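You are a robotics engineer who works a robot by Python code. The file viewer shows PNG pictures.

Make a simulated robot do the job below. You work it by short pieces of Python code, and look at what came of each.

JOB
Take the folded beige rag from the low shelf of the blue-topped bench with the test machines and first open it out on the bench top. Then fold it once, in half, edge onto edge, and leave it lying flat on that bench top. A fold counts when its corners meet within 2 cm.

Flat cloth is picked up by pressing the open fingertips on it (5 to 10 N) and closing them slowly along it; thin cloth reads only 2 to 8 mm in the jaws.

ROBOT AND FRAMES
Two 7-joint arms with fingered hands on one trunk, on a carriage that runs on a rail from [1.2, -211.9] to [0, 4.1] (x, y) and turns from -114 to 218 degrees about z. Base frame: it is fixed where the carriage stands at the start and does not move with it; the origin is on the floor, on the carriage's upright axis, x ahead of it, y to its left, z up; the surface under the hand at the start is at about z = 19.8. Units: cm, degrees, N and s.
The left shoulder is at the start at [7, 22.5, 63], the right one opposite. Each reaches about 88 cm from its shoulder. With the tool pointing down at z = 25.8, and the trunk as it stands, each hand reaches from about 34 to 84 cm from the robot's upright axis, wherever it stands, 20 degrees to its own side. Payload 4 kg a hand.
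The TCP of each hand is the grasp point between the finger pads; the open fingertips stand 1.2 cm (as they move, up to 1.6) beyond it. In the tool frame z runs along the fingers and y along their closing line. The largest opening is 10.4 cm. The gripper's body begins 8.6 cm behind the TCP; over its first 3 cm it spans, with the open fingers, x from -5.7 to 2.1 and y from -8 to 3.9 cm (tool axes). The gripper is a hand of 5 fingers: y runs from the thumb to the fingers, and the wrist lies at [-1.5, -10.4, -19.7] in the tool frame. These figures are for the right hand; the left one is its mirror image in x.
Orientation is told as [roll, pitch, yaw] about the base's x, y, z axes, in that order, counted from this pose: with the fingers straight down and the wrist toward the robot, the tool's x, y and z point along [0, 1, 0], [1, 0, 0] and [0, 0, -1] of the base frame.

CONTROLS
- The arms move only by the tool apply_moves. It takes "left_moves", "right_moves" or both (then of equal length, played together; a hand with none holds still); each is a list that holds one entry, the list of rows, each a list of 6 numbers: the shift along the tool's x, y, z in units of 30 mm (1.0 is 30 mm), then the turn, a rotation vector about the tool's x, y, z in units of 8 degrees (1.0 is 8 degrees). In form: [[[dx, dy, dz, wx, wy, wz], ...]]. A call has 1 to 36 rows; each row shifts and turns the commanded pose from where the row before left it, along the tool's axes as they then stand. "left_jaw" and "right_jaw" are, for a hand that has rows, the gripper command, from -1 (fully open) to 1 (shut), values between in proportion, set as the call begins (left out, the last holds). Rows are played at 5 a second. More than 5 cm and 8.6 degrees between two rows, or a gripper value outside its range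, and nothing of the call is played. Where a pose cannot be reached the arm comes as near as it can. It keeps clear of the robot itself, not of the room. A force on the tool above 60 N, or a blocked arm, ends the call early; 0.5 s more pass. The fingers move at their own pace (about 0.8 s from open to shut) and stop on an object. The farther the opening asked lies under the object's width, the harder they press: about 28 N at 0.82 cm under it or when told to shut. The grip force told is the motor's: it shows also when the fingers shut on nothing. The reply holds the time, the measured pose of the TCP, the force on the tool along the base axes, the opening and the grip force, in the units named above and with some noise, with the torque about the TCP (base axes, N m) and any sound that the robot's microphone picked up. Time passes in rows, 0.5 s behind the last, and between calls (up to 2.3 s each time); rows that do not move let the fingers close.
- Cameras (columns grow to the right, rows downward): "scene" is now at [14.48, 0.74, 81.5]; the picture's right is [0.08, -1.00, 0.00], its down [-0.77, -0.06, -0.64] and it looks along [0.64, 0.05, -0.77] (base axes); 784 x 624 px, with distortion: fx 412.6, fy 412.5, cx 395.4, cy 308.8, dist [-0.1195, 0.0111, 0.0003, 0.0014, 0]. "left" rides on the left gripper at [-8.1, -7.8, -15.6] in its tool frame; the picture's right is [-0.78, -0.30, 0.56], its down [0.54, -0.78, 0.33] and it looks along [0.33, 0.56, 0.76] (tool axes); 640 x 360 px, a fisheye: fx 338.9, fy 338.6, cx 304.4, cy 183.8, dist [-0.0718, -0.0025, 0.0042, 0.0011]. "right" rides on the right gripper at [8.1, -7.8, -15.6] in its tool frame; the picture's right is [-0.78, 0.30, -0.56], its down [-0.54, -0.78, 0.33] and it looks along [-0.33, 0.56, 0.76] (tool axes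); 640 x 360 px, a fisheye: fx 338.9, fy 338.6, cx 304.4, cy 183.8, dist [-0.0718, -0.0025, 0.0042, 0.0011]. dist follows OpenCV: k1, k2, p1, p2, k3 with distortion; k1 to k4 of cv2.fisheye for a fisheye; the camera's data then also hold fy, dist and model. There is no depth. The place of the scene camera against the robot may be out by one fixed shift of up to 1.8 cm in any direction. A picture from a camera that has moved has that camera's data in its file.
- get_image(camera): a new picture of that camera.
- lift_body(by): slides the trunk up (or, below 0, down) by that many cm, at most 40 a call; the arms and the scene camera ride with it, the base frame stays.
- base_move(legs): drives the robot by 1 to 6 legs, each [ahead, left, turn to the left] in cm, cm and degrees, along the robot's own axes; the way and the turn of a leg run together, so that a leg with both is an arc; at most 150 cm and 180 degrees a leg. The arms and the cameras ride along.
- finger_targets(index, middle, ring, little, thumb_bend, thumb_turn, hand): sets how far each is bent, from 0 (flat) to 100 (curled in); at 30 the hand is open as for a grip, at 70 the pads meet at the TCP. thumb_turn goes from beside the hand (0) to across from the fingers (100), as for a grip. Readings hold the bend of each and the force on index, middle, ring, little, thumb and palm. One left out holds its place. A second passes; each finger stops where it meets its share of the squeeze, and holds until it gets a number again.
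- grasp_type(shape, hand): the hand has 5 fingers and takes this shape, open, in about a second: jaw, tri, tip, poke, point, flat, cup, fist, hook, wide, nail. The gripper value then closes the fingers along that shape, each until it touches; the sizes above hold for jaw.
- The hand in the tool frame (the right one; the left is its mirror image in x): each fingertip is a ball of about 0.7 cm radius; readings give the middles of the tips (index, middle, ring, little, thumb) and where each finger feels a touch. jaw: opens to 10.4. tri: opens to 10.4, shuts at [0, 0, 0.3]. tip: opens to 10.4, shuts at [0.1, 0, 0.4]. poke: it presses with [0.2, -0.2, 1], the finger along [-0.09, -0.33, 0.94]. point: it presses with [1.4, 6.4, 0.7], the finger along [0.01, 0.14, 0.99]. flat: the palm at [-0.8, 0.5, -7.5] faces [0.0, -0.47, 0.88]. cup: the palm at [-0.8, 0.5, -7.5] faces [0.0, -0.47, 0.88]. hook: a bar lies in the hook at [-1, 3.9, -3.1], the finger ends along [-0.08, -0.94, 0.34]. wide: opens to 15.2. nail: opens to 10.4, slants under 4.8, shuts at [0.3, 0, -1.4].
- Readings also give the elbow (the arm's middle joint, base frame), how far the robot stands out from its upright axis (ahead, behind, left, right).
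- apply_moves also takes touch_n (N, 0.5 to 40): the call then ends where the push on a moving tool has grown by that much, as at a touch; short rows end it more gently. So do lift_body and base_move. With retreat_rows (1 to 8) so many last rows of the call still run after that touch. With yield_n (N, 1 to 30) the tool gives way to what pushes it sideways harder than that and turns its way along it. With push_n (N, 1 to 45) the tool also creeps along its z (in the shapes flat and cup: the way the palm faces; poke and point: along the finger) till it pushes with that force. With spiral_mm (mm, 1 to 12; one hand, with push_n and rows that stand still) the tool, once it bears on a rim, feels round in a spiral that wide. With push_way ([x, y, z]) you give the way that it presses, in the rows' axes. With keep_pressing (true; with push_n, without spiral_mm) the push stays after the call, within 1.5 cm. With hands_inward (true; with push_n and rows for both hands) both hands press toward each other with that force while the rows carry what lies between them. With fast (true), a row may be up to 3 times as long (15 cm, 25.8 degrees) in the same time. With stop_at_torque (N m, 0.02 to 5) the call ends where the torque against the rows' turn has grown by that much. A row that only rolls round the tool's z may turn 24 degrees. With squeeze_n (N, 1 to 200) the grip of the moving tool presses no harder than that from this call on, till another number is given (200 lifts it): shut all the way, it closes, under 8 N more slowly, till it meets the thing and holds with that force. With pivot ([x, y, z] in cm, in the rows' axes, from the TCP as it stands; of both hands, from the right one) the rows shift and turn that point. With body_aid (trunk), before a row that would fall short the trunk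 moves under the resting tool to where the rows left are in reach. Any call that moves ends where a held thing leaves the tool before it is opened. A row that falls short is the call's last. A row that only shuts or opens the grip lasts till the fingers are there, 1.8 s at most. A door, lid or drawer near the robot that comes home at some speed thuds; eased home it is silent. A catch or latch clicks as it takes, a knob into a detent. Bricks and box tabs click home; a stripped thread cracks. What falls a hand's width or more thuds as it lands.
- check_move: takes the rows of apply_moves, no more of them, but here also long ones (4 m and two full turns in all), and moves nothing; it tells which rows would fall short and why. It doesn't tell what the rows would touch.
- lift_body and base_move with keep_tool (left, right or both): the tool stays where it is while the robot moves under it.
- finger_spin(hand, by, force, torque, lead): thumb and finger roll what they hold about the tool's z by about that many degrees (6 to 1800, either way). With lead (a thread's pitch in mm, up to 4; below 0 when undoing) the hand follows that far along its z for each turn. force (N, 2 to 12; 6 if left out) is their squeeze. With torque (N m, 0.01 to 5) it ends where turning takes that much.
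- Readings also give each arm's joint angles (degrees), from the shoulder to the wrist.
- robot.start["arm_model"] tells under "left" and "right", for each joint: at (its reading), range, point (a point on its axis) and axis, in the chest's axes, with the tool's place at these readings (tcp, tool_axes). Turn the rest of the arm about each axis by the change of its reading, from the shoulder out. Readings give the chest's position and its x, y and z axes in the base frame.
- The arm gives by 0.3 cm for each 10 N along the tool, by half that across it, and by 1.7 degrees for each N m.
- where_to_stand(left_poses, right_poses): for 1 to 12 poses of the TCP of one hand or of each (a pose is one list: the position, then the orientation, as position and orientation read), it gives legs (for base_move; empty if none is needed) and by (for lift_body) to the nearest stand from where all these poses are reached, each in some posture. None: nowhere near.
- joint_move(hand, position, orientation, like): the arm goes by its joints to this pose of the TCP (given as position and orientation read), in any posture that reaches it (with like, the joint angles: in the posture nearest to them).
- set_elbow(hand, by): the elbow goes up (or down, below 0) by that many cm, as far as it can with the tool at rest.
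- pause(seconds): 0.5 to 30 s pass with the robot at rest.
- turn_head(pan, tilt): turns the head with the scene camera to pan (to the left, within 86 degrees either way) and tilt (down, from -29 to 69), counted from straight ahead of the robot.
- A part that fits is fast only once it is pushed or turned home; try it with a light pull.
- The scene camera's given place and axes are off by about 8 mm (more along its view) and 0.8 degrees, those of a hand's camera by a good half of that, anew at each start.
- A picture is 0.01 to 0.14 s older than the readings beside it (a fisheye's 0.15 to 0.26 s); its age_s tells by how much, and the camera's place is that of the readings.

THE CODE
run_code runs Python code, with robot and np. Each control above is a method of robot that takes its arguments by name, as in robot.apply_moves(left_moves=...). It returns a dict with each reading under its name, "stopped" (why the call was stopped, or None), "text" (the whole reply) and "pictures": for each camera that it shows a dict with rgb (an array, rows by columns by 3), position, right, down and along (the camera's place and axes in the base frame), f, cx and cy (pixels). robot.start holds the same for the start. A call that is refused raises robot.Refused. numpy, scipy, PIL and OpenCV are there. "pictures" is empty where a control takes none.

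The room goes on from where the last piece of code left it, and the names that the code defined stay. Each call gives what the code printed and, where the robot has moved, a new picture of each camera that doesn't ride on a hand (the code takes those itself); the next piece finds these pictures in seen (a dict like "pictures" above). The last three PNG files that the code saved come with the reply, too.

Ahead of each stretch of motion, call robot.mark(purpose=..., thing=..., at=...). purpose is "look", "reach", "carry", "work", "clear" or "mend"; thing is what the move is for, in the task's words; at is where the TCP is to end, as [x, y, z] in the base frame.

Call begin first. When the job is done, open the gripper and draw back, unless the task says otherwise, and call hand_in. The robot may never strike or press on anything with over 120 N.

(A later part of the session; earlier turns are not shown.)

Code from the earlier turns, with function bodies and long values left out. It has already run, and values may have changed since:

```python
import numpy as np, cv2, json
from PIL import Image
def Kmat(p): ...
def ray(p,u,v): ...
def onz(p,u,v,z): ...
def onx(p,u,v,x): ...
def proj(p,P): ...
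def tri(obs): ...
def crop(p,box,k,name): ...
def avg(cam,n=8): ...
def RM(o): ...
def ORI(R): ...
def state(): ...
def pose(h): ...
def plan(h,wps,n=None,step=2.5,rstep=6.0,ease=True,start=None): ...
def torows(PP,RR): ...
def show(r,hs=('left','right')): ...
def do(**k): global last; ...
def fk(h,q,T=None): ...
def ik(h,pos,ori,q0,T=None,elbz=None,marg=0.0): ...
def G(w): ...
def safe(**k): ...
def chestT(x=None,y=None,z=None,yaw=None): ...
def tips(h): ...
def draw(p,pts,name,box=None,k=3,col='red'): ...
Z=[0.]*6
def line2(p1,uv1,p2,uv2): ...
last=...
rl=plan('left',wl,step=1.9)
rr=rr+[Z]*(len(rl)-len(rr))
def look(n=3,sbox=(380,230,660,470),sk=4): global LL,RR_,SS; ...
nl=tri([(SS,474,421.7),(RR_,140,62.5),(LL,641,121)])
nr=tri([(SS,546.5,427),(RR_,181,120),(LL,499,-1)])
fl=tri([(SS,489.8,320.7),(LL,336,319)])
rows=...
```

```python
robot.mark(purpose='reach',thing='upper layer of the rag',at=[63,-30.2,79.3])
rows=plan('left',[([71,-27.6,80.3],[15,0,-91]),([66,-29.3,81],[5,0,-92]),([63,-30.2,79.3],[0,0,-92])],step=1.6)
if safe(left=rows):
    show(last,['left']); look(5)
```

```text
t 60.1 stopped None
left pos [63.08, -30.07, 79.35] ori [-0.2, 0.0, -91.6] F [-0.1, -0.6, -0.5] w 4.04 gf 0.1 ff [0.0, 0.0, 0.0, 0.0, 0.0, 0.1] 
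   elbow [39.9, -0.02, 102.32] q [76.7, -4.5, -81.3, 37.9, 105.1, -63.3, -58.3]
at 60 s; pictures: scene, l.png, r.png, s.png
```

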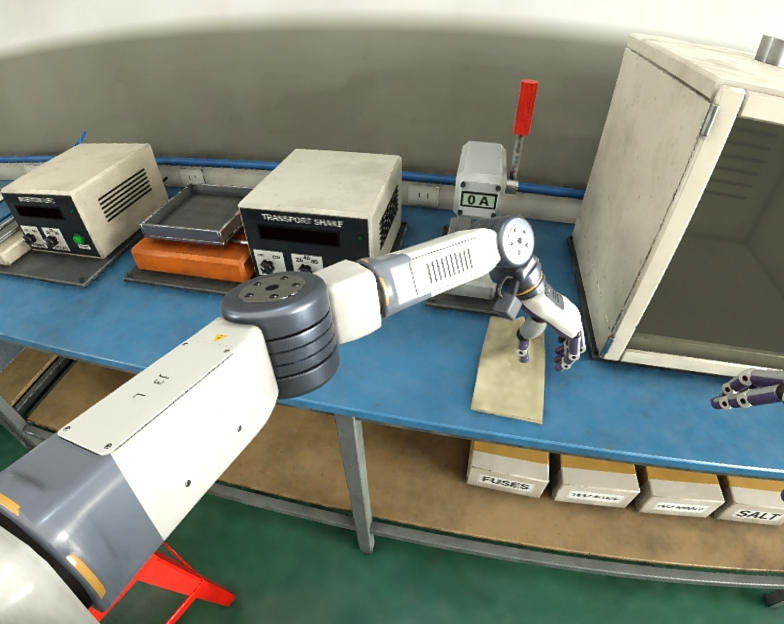

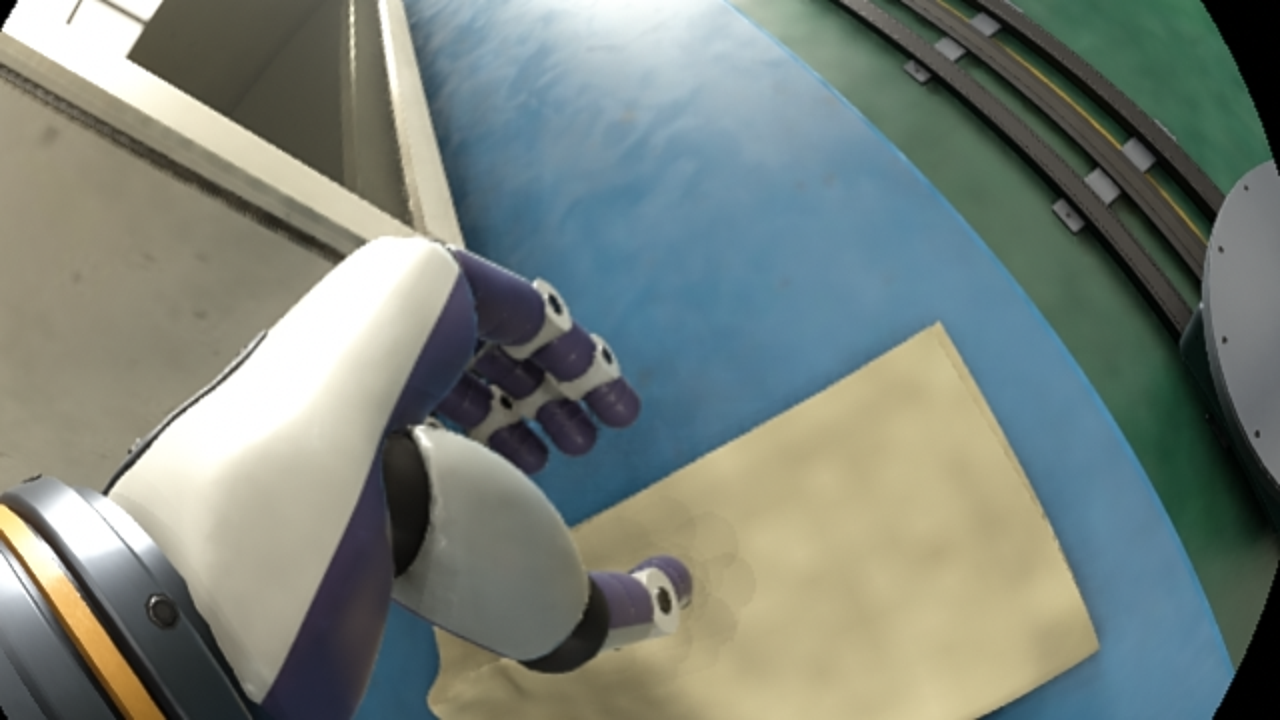

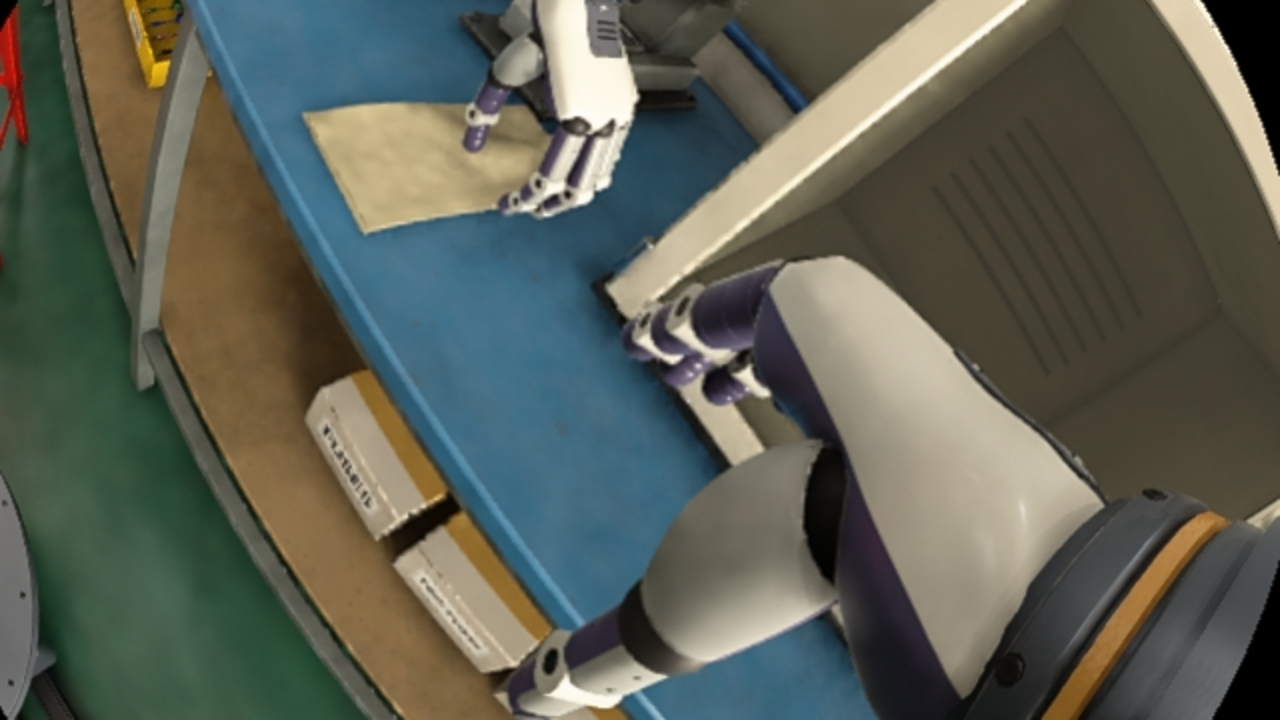

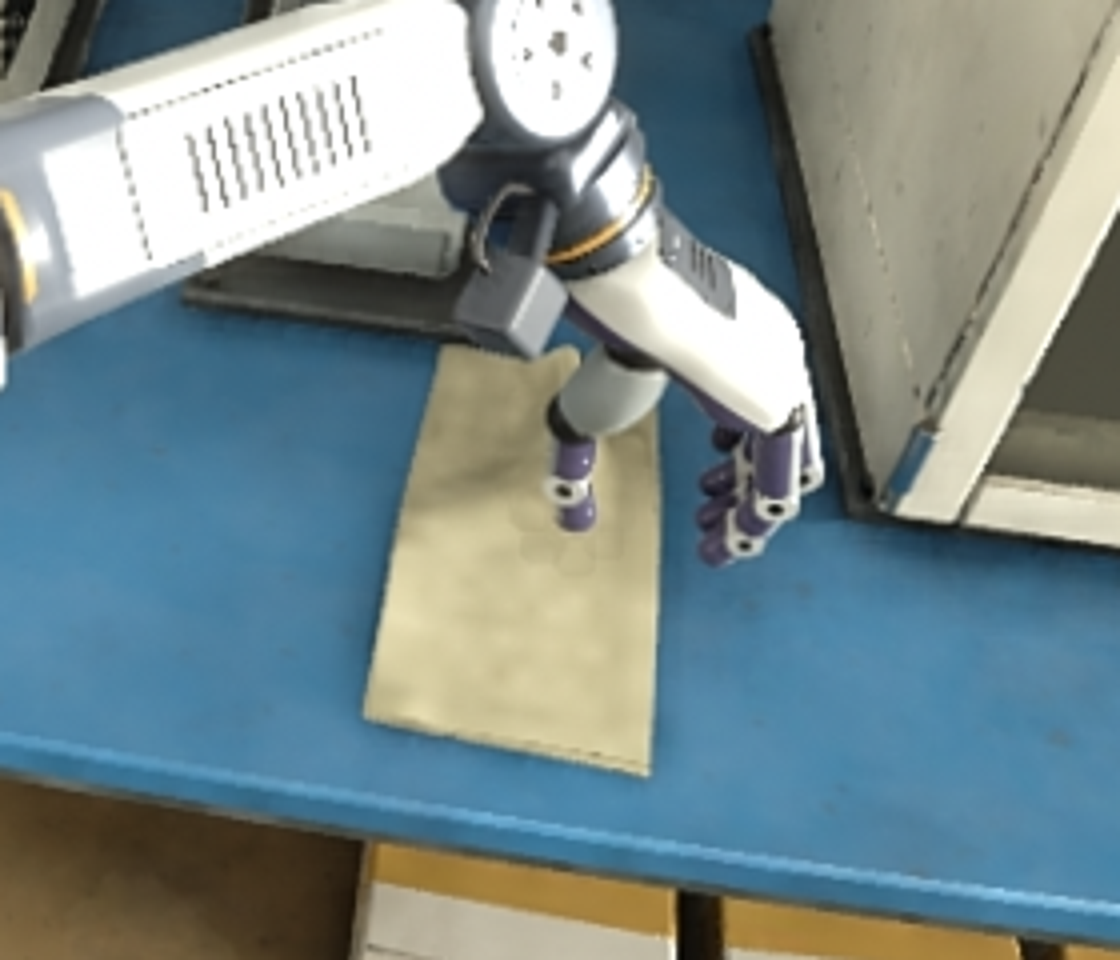

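```python
print('edge',[onz(LL,*q,76.2) for q in [(286,263),(330,241),(400,201),(465,164),(469.5,161),(549.5,324)]])
print('scene',[onz(SS,*q,76.1) for q in [(471,409),(542.5,423.5),(490,316.5),(545,370)]])
print(tips('left'))
robot.mark(purpose='reach',thing='upper layer of the rag',at=[63.3,-30.0,77.3])
rows=plan('left',[([63.3,-30.0,78.0],[0,1.2,-92]),([63.3,-30.0,76.8],None)],step=0.25,ease=False)
do(left=rows,touch_n=2.5); show(last,['left'])
do(left=[Z]*6,push_n=3); show(last,['left']); print(last['left_mean force'],last['left_moment'],tips('left'))
look(4); crop(LL,(220,140,440,350),5,'l.png')
```

```text
edge [array([ 66.57, -31.43,  76.2 ]), array([ 62.86, -31.1 ,  76.2 ]), array([ 57.58, -30.77,  76.2 ]), array([ 52.93, -30.3 ,  76.2 ]), array([ 52.59, -30.29,  76.2 ]), array([ 53.24, -19.35,  76.2 ])]
scene [array([ 53.29, -19.47,  76.1 ]), array([ 52.74, -30.36,  76.1 ]), array([ 74.98, -21.42,  76.1 ]), array([ 63.54, -31.21,  76.1 ])]
[[ 62.4  -32.77  79.02]
 [ 64.16 -32.73  79.  ]
 [ 65.83 -32.99  79.38]
 [ 67.23 -33.06  80.52]
 [ 63.1  -27.11  78.96]]
t 63.0 stopped stopped in row 11 (left hand): the force on the tool changed by as much as was asked; the commanded pose now lies on the row's line, as far along as the tool got
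left pos [63.33, -30.05, 77.2] ori [0.1, 1.1, -92.2] F [-0.2, 0.2, 0.1] w 4.04 gf 0.0 ff [0.4, 0.1, 0.0, 0.0, 0.1, 0.0] 
   elbow [39.62, -1.25, 101.46] q [75.1, -6.8, -81.0, 33.4, 104.2, -63.3, -61.5]
t 64.3 stopped None
left pos [63.28, -30.03, 77.16] ori [0.1, 0.9, -92.2] F [-0.6, 0.7, 4.5] w 4.08 gf 0.1 ff [2.2, 0.7, 0.0, 0.0, 0.0, 0.1] 
   elbow [39.52, -1.33, 101.39] q [75.0, -6.7, -81.0, 33.6, 104.1, -63.2, -61.5]
[0.13, -0.13, 2.57] [-0.06, 0.01, 0.0] [[ 62.58 -32.72  76.79]
 [ 64.34 -32.7   76.77]
 [ 66.   -32.98  77.16]
 [ 67.39 -33.08  78.3 ]
 [ 63.37 -27.19  76.91]]
at 64 s; pictures: scene, r.png, s.png, l.png
```

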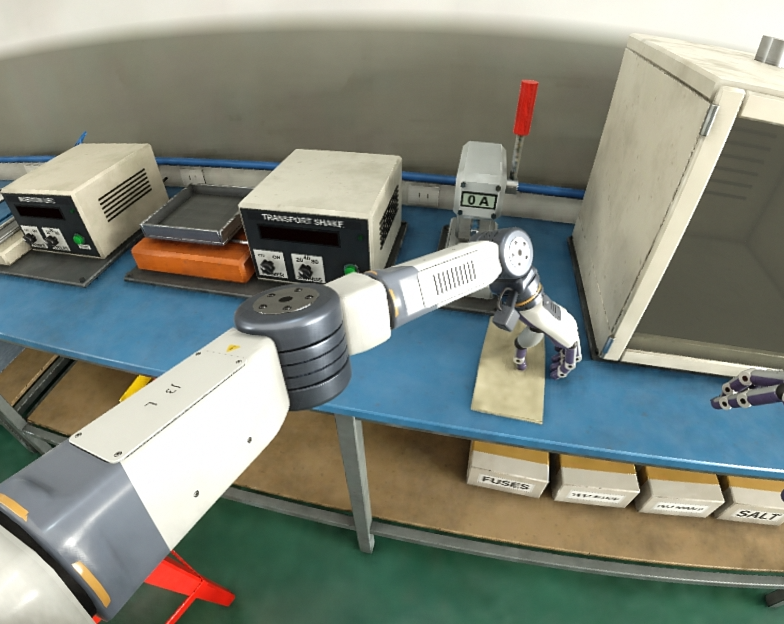

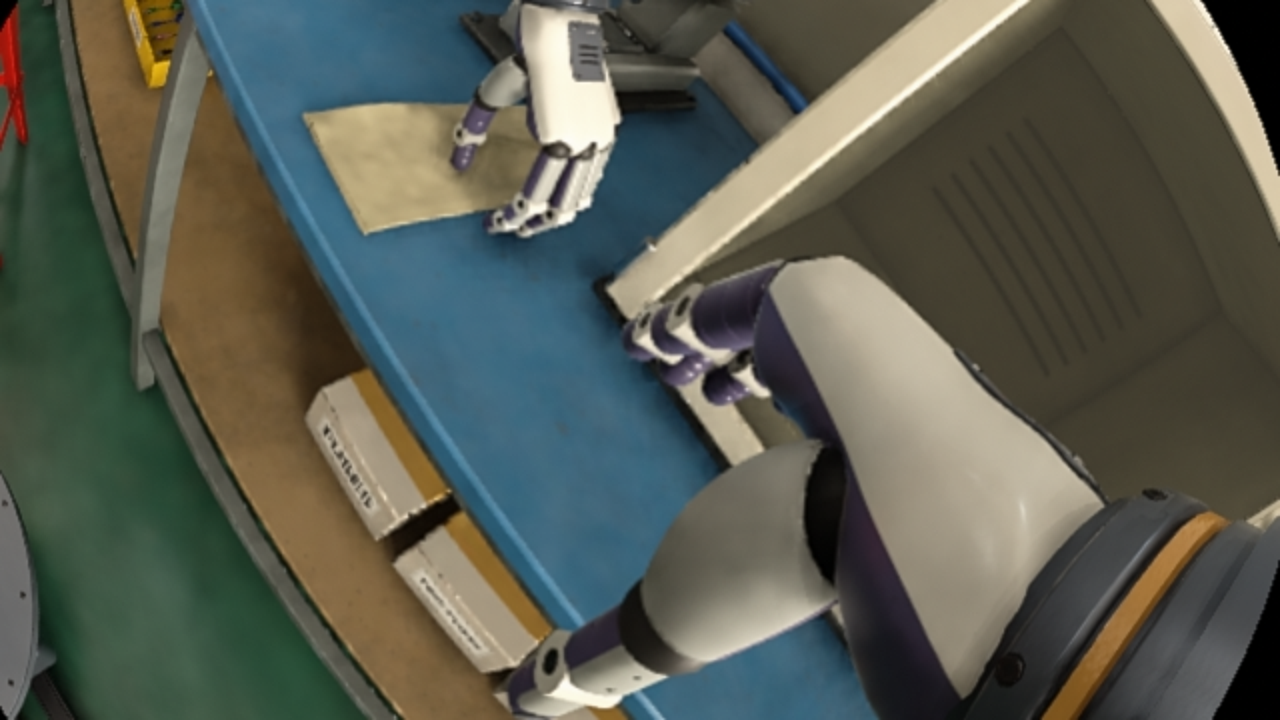

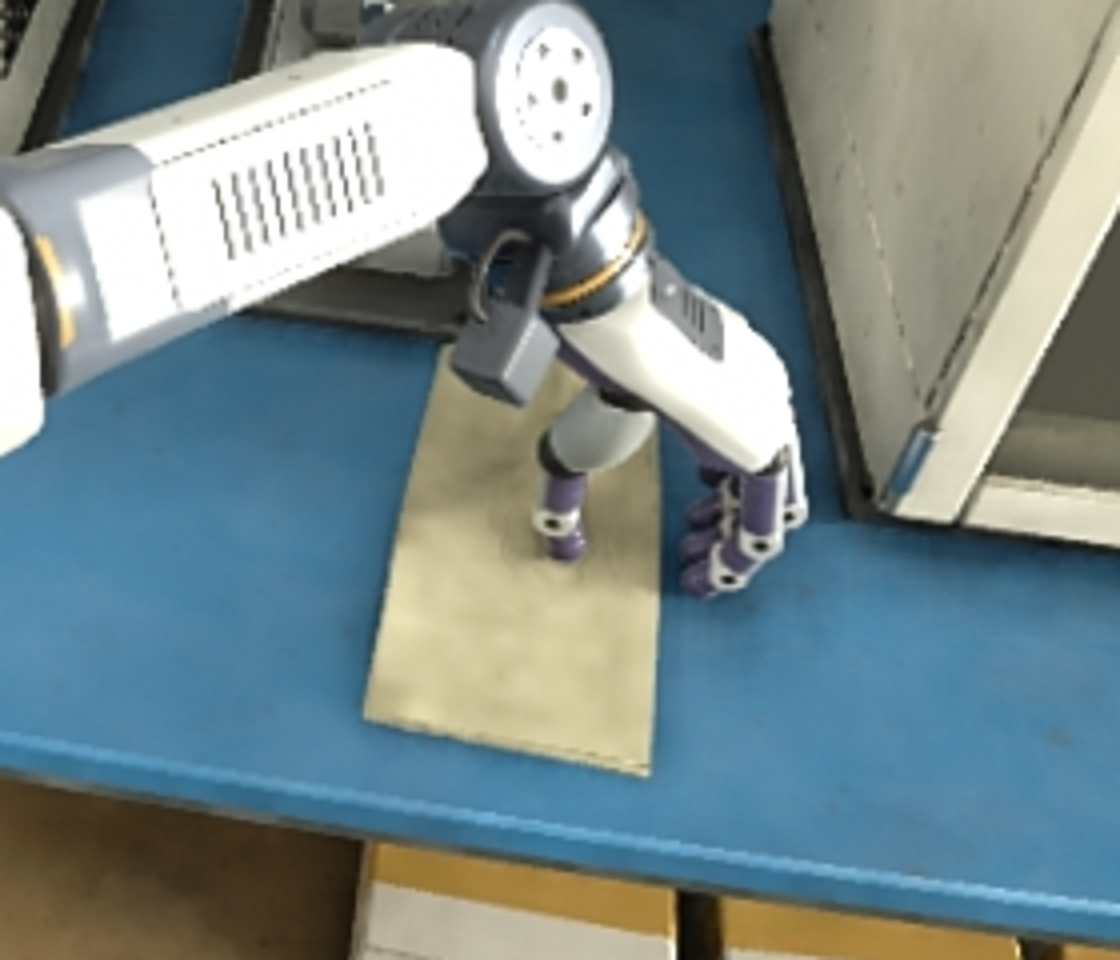

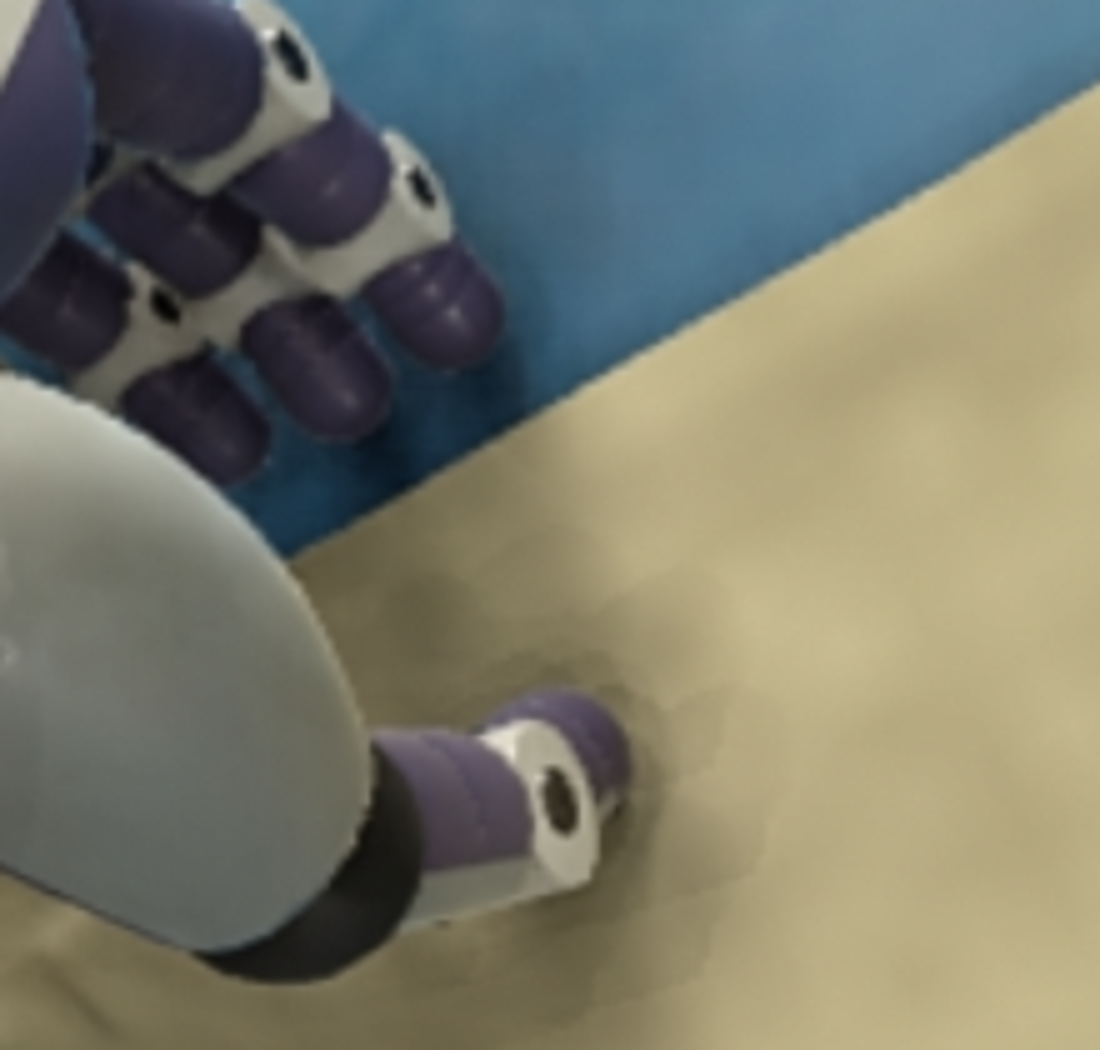

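```python
ZT=76.09
rows=plan('left',[([63.28,-30.03,77.30],[0,-2.6,-92.2])],n=3,ease=False)
do(left=rows+[Z]*6,push_n=3); show(last,['left']); print(last['left_mean force'],last['left_moment'],'\n',tips('left')-[0,0,ZT+0.7])
look(4); crop(LL,(220,140,440,350),5,'l.png'); crop(RR_,(140,30,330,130),7,'r.png')
```

```text
t 66.3 stopped None
left pos [63.39, -30.04, 77.45] ori [0.0, -2.1, -92.1] F [-0.8, 0.9, 2.2] w 4.12 gf 0.1 ff [0.0, 0.0, 0.1, 0.0, 0.0, 0.1] 
   elbow [39.63, -0.07, 100.64] q [73.9, -5.0, -79.1, 35.1, 105.2, -62.4, -63.0]
[-0.38, 0.2, 3.39] [0.08, -0.01, 0.01] 
 [[ 62.7  -32.88   0.32]
 [ 64.45 -32.72   0.41]
 [ 66.11 -32.98   0.8 ]
 [ 67.51 -33.02   1.94]
 [ 63.47 -27.21   0.27]]
at 66 s; pictures: scene, s.png, l.png, r.png
```

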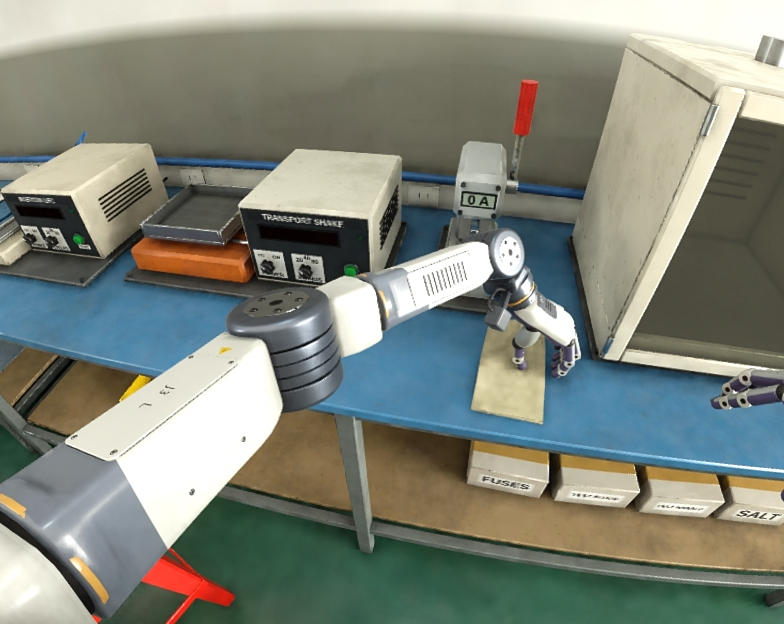

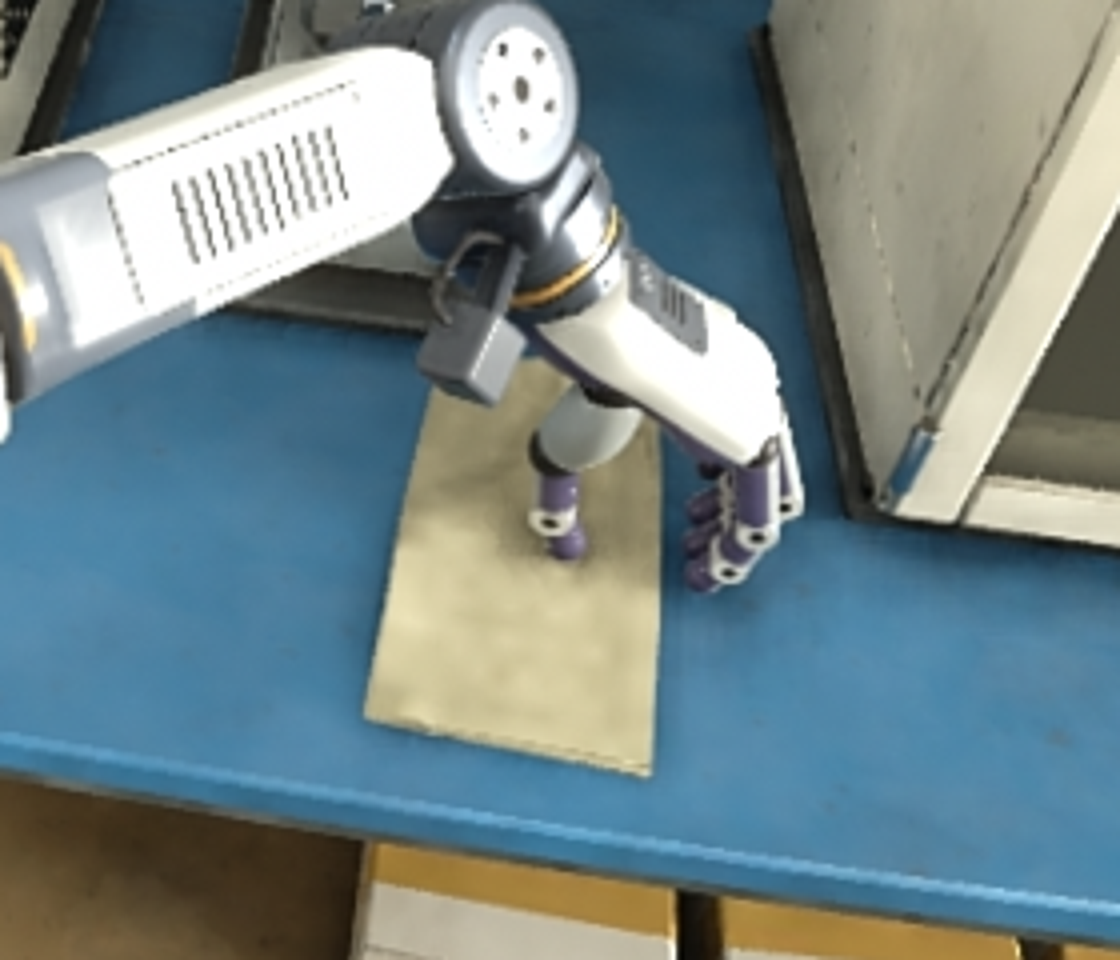

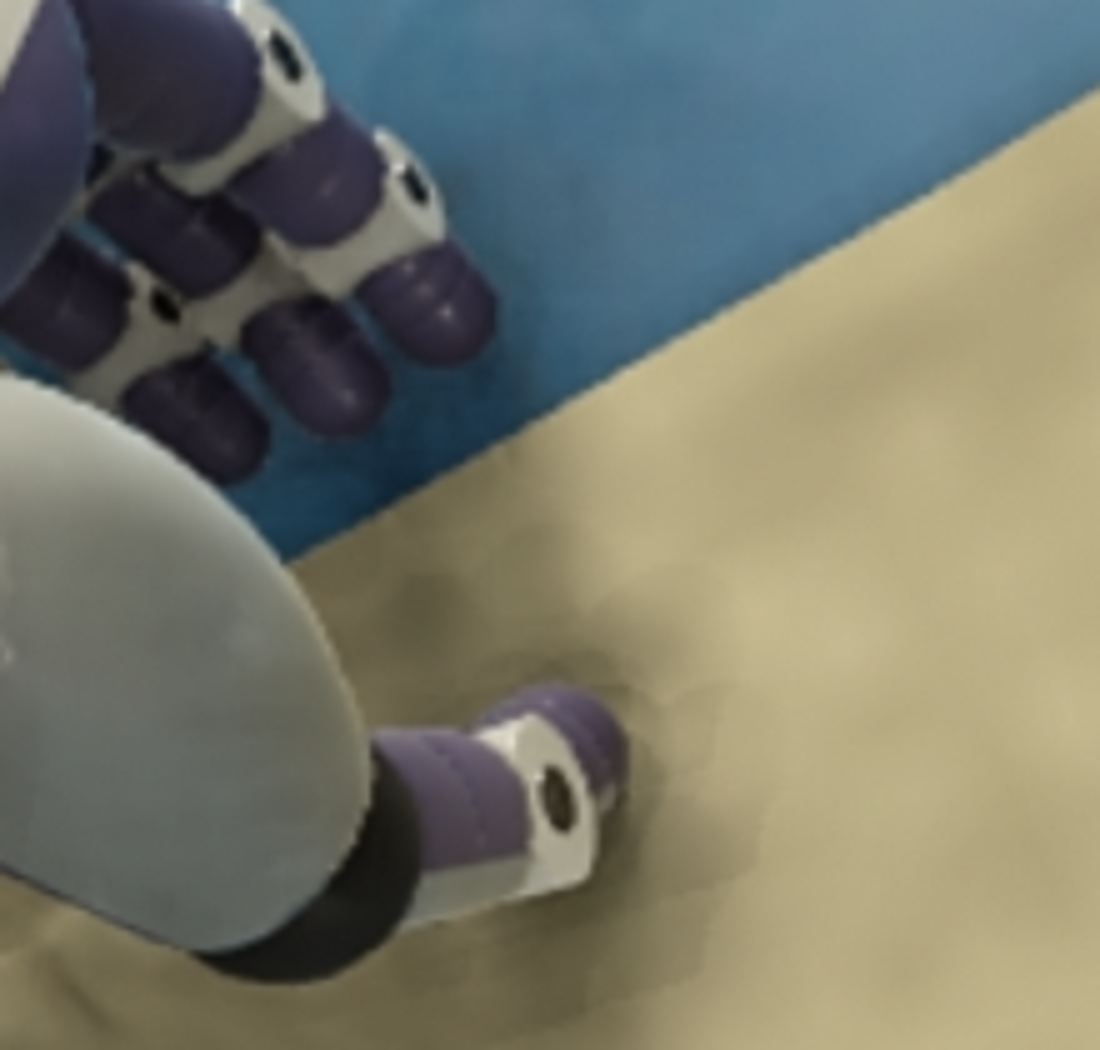

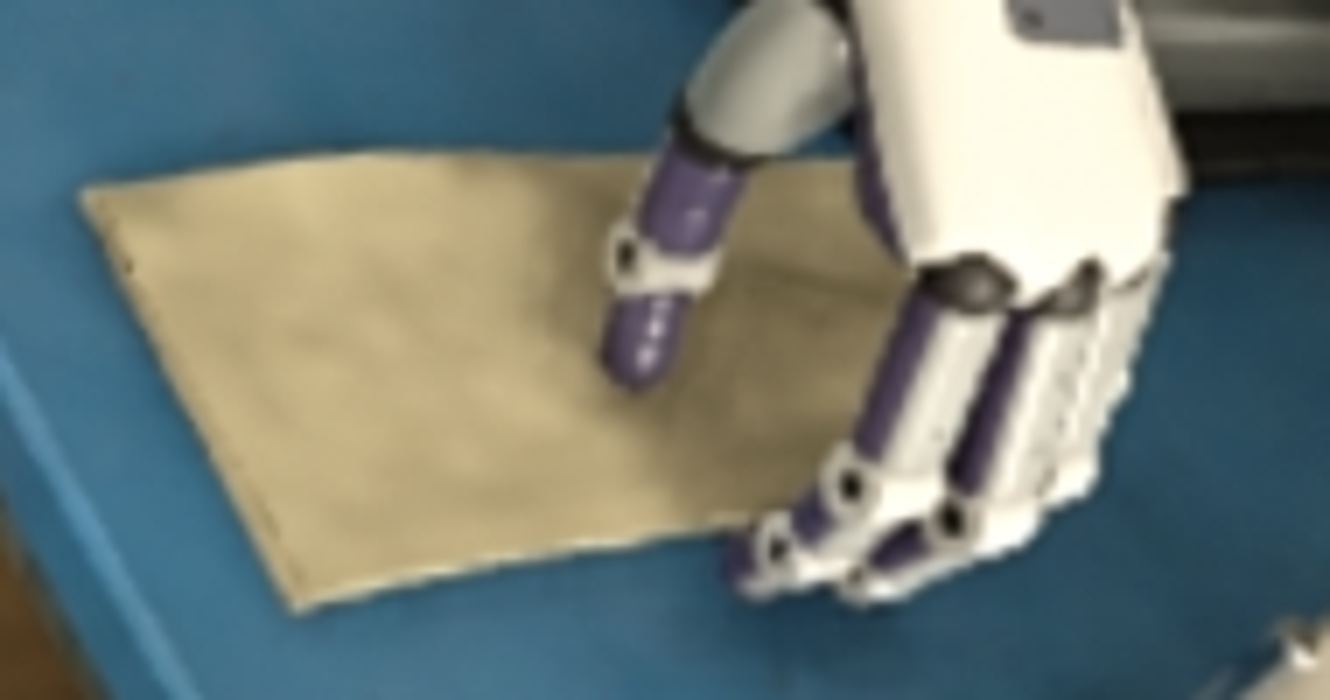

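```python
robot.mark(purpose='work',thing='upper layer of the rag',at=[63.4,-30.0,77.4])
last=robot.finger_targets(hand='left',index=73,middle=73); show(last,['left']); print(last['left_bend'],last['left_moment'],'\n',tips('left')-[0,0,ZT+0.7])
look(4,(450,290,610,440),7); crop(LL,(220,140,440,350),5,'l.png'); crop(RR_,(140,30,330,130),7,'r.png')
```

```text
t 67.6 stopped None
left pos [63.39, -30.03, 77.44] ori [0.0, -2.1, -92.1] F [-1.1, -0.2, 1.8] w 2.41 gf 0.0 ff [0.0, 0.0, 0.0, 0.0, 0.0, 0.1] 
   elbow [39.63, -0.07, 100.64] q [73.9, -5.0, -79.1, 35.1, 105.2, -62.4, -63.0]
[68.0, 69.0, 54.0, 55.0, 55.0, 100.0] [0.08, 0.01, 0.01] 
 [[ 62.7  -31.14   0.42]
 [ 64.38 -31.12   0.49]
 [ 66.11 -32.97   0.79]
 [ 67.51 -33.01   1.93]
 [ 63.47 -27.2    0.26]]
at 68 s; pictures: scene, s.png, l.png, r.png
```

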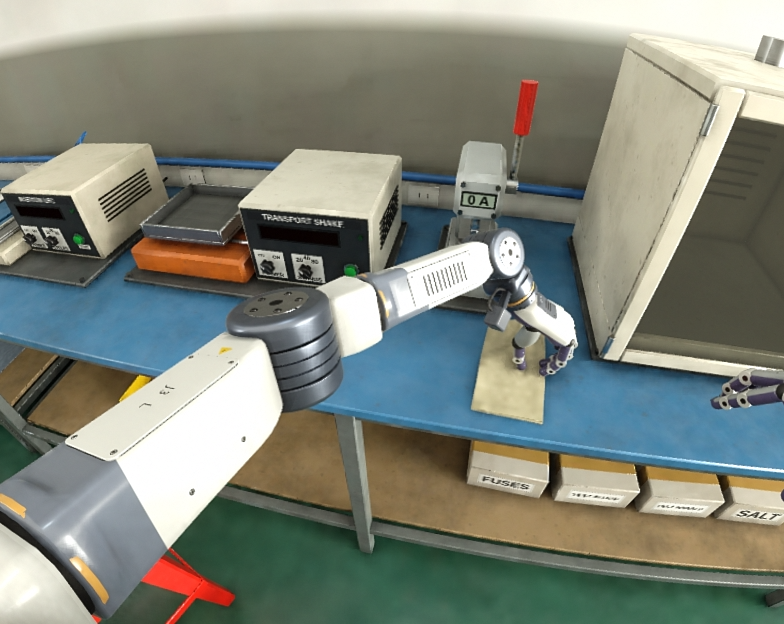

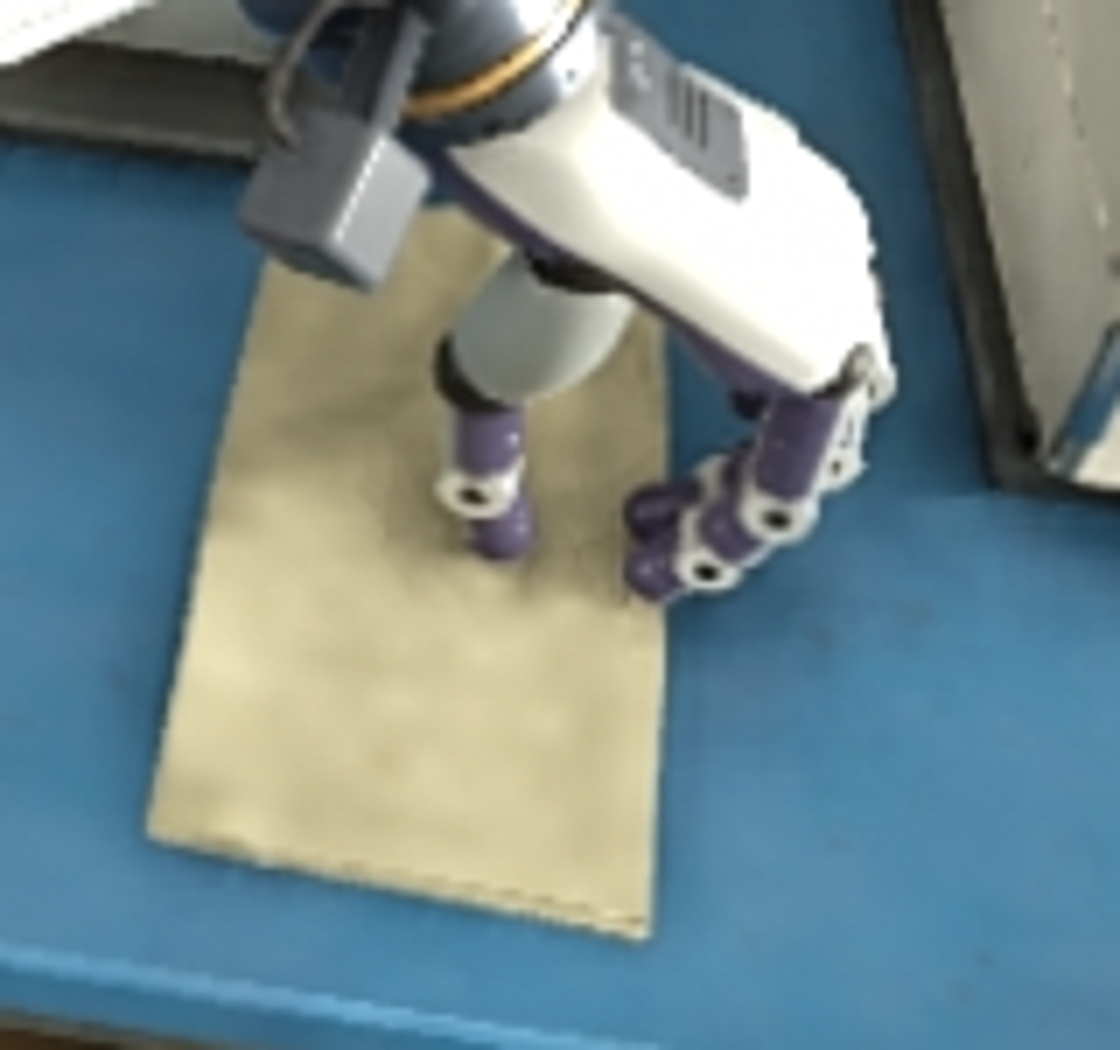

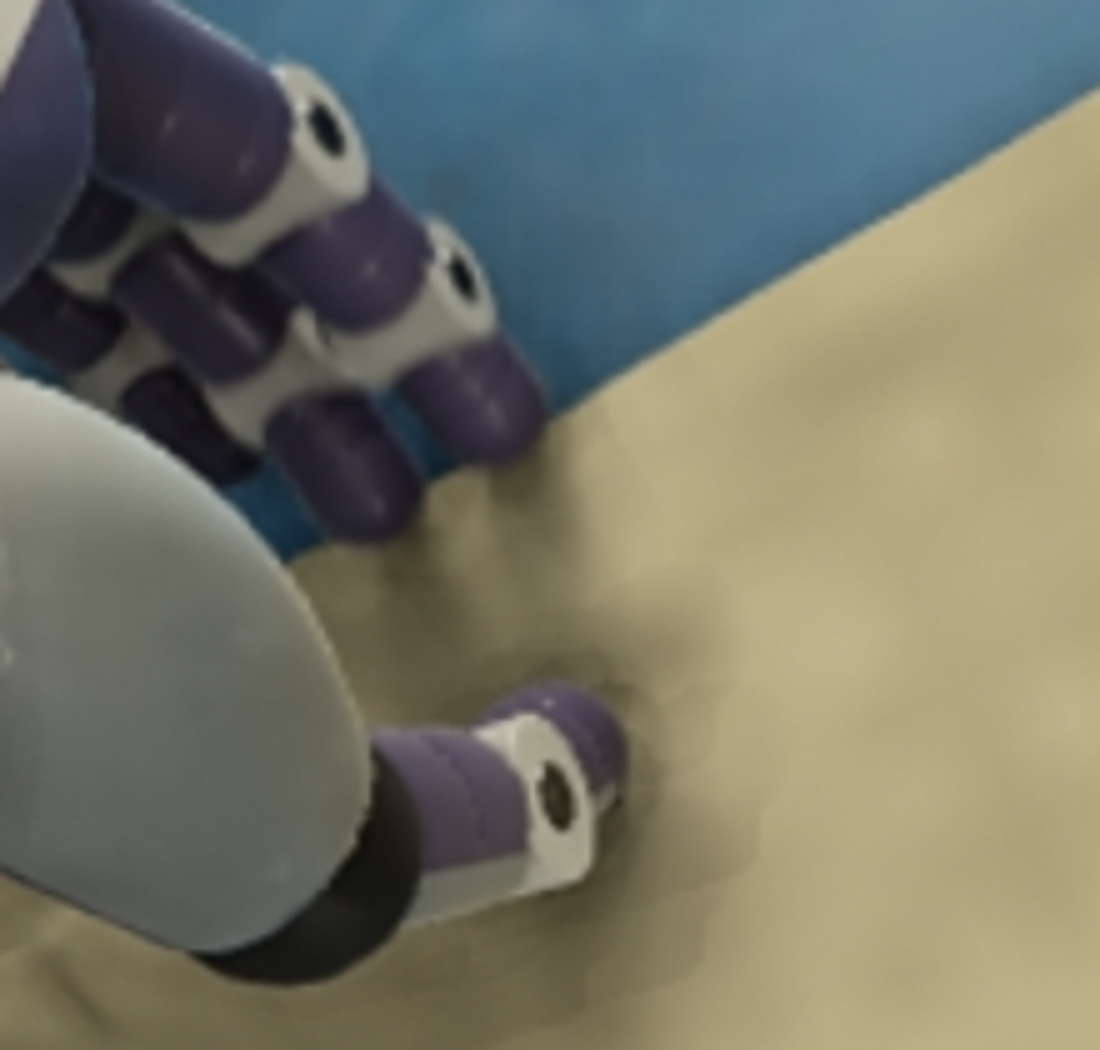

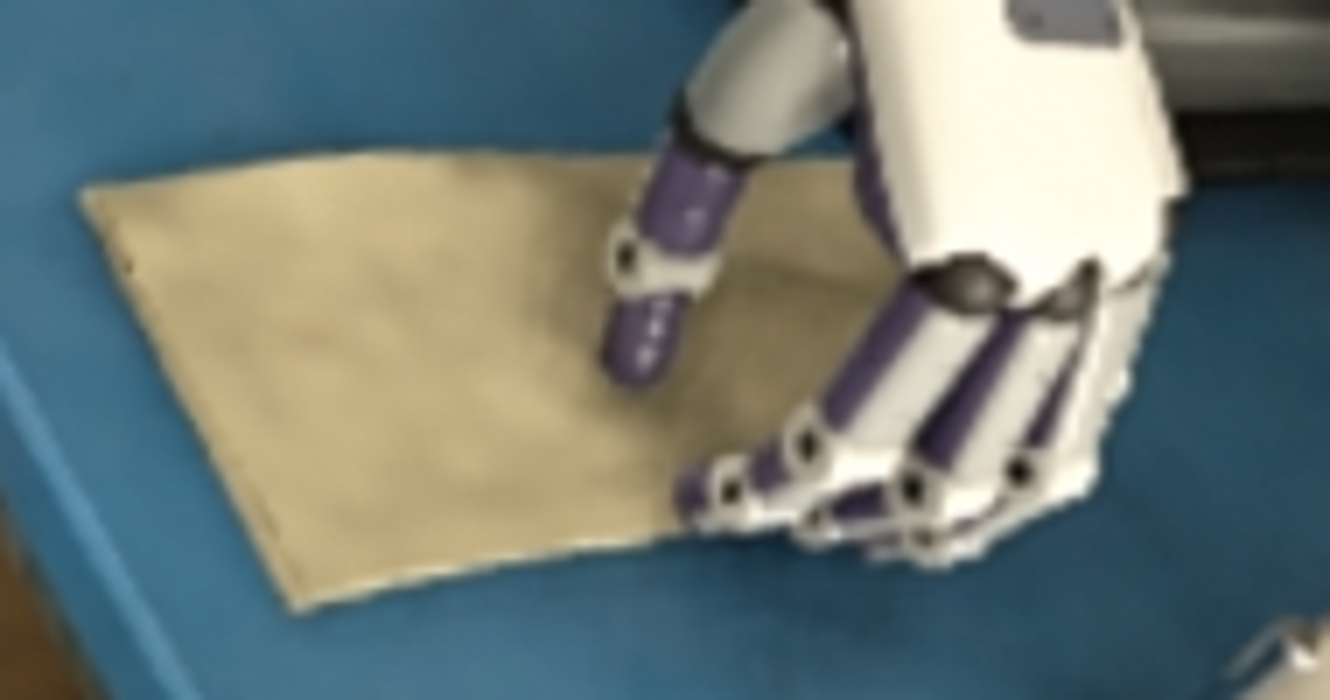

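```python
r=robot.get_image(camera='left'); print(r.keys()); print(r['text'][:1200])
```

```text
dict_keys(['stopped', 'text', 'taken', 'pictures'])
taken
at 68 s; pictures: none, as the robot has not moved
```

```python
HIST=[]
def look(n=3,sbox=(450,290,610,440),sk=7,lbox=(220,140,440,350),lk=5,rbox=(140,30,330,130),rk=7):
    global LL,RR_,SS
    LL=avg('left',n); RR_=avg('right',n); SS=avg('scene',n); HIST.append((LL,RR_,SS,last))
    crop(LL,lbox,lk,'l.png'); crop(RR_,rbox,rk,'r.png'); crop(SS,sbox,sk,'s.png')
def rel(h,d=(0,0,0),dori=(0,0,0),n=1):
    p,R=pose(h); o=np.array(last[h+'_orientation'])
    return plan(h,[(p+np.array(d),o+np.array(dori))],n=n,ease=False)
def rep(h='left'):
    show(last,[h]); print(last[h+'_bend'],last.get(h+'_mean force'),last[h+'_moment'],'\n',tips(h)-[0,0,ZT+0.7])
do(left=[Z]*2+rel('left',(0,0,-0.07),(0,1.4,0),2)+[Z]*3,left_jaw=G(4.0),squeeze_n=7); rep()
do(left=rel('left',(0.04,1.2,0),n=5)+[Z]*3,left_jaw=G(1.6)); rep()
look(4)
```

```text
t 69.3 stopped None
left pos [63.16, -30.19, 77.3] ori [0.0, -0.7, -92.2] F [0.4, -1.1, 3.2] w 3.97 gf 0.1 ff [0.0, 0.1, 0.1, 0.1, 0.0, 0.0] 
   elbow [39.8, -0.78, 101.35] q [74.4, -5.9, -79.7, 34.2, 104.5, -62.9, -62.3]
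[55.0, 54.0, 54.0, 55.0, 54.0, 100.0] [0.58, -0.62, 4.24] [0.13, 0.01, -0.03] 
 [[ 62.41 -32.92   0.18]
 [ 64.16 -33.     0.15]
 [ 65.88 -33.14   0.58]
 [ 67.2  -33.34   1.75]
 [ 63.45 -27.32   0.18]]
t 71.4 stopped None
left pos [63.29, -28.84, 77.21] ori [-0.1, -0.9, -92.1] F [0.0, 0.2, 1.4] w 1.24 gf 0.6 ff [0.0, 0.0, 0.0, 0.1, 0.1, 0.0] 
   elbow [39.78, 0.58, 100.65] q [74.0, -3.6, -79.4, 36.8, 104.3, -63.1, -62.0]
[69.0, 68.0, 70.0, 70.0, 64.0, 100.0] [-0.01, -0.19, 1.03] [-0.03, 0.04, 0.0] 
 [[ 62.75 -29.8    0.15]
 [ 64.33 -29.98   0.17]
 [ 66.   -29.64   0.46]
 [ 67.37 -29.87   1.55]
 [ 63.38 -27.59   0.18]]
at 71 s; pictures: scene, l.png, r.png, s.png
```

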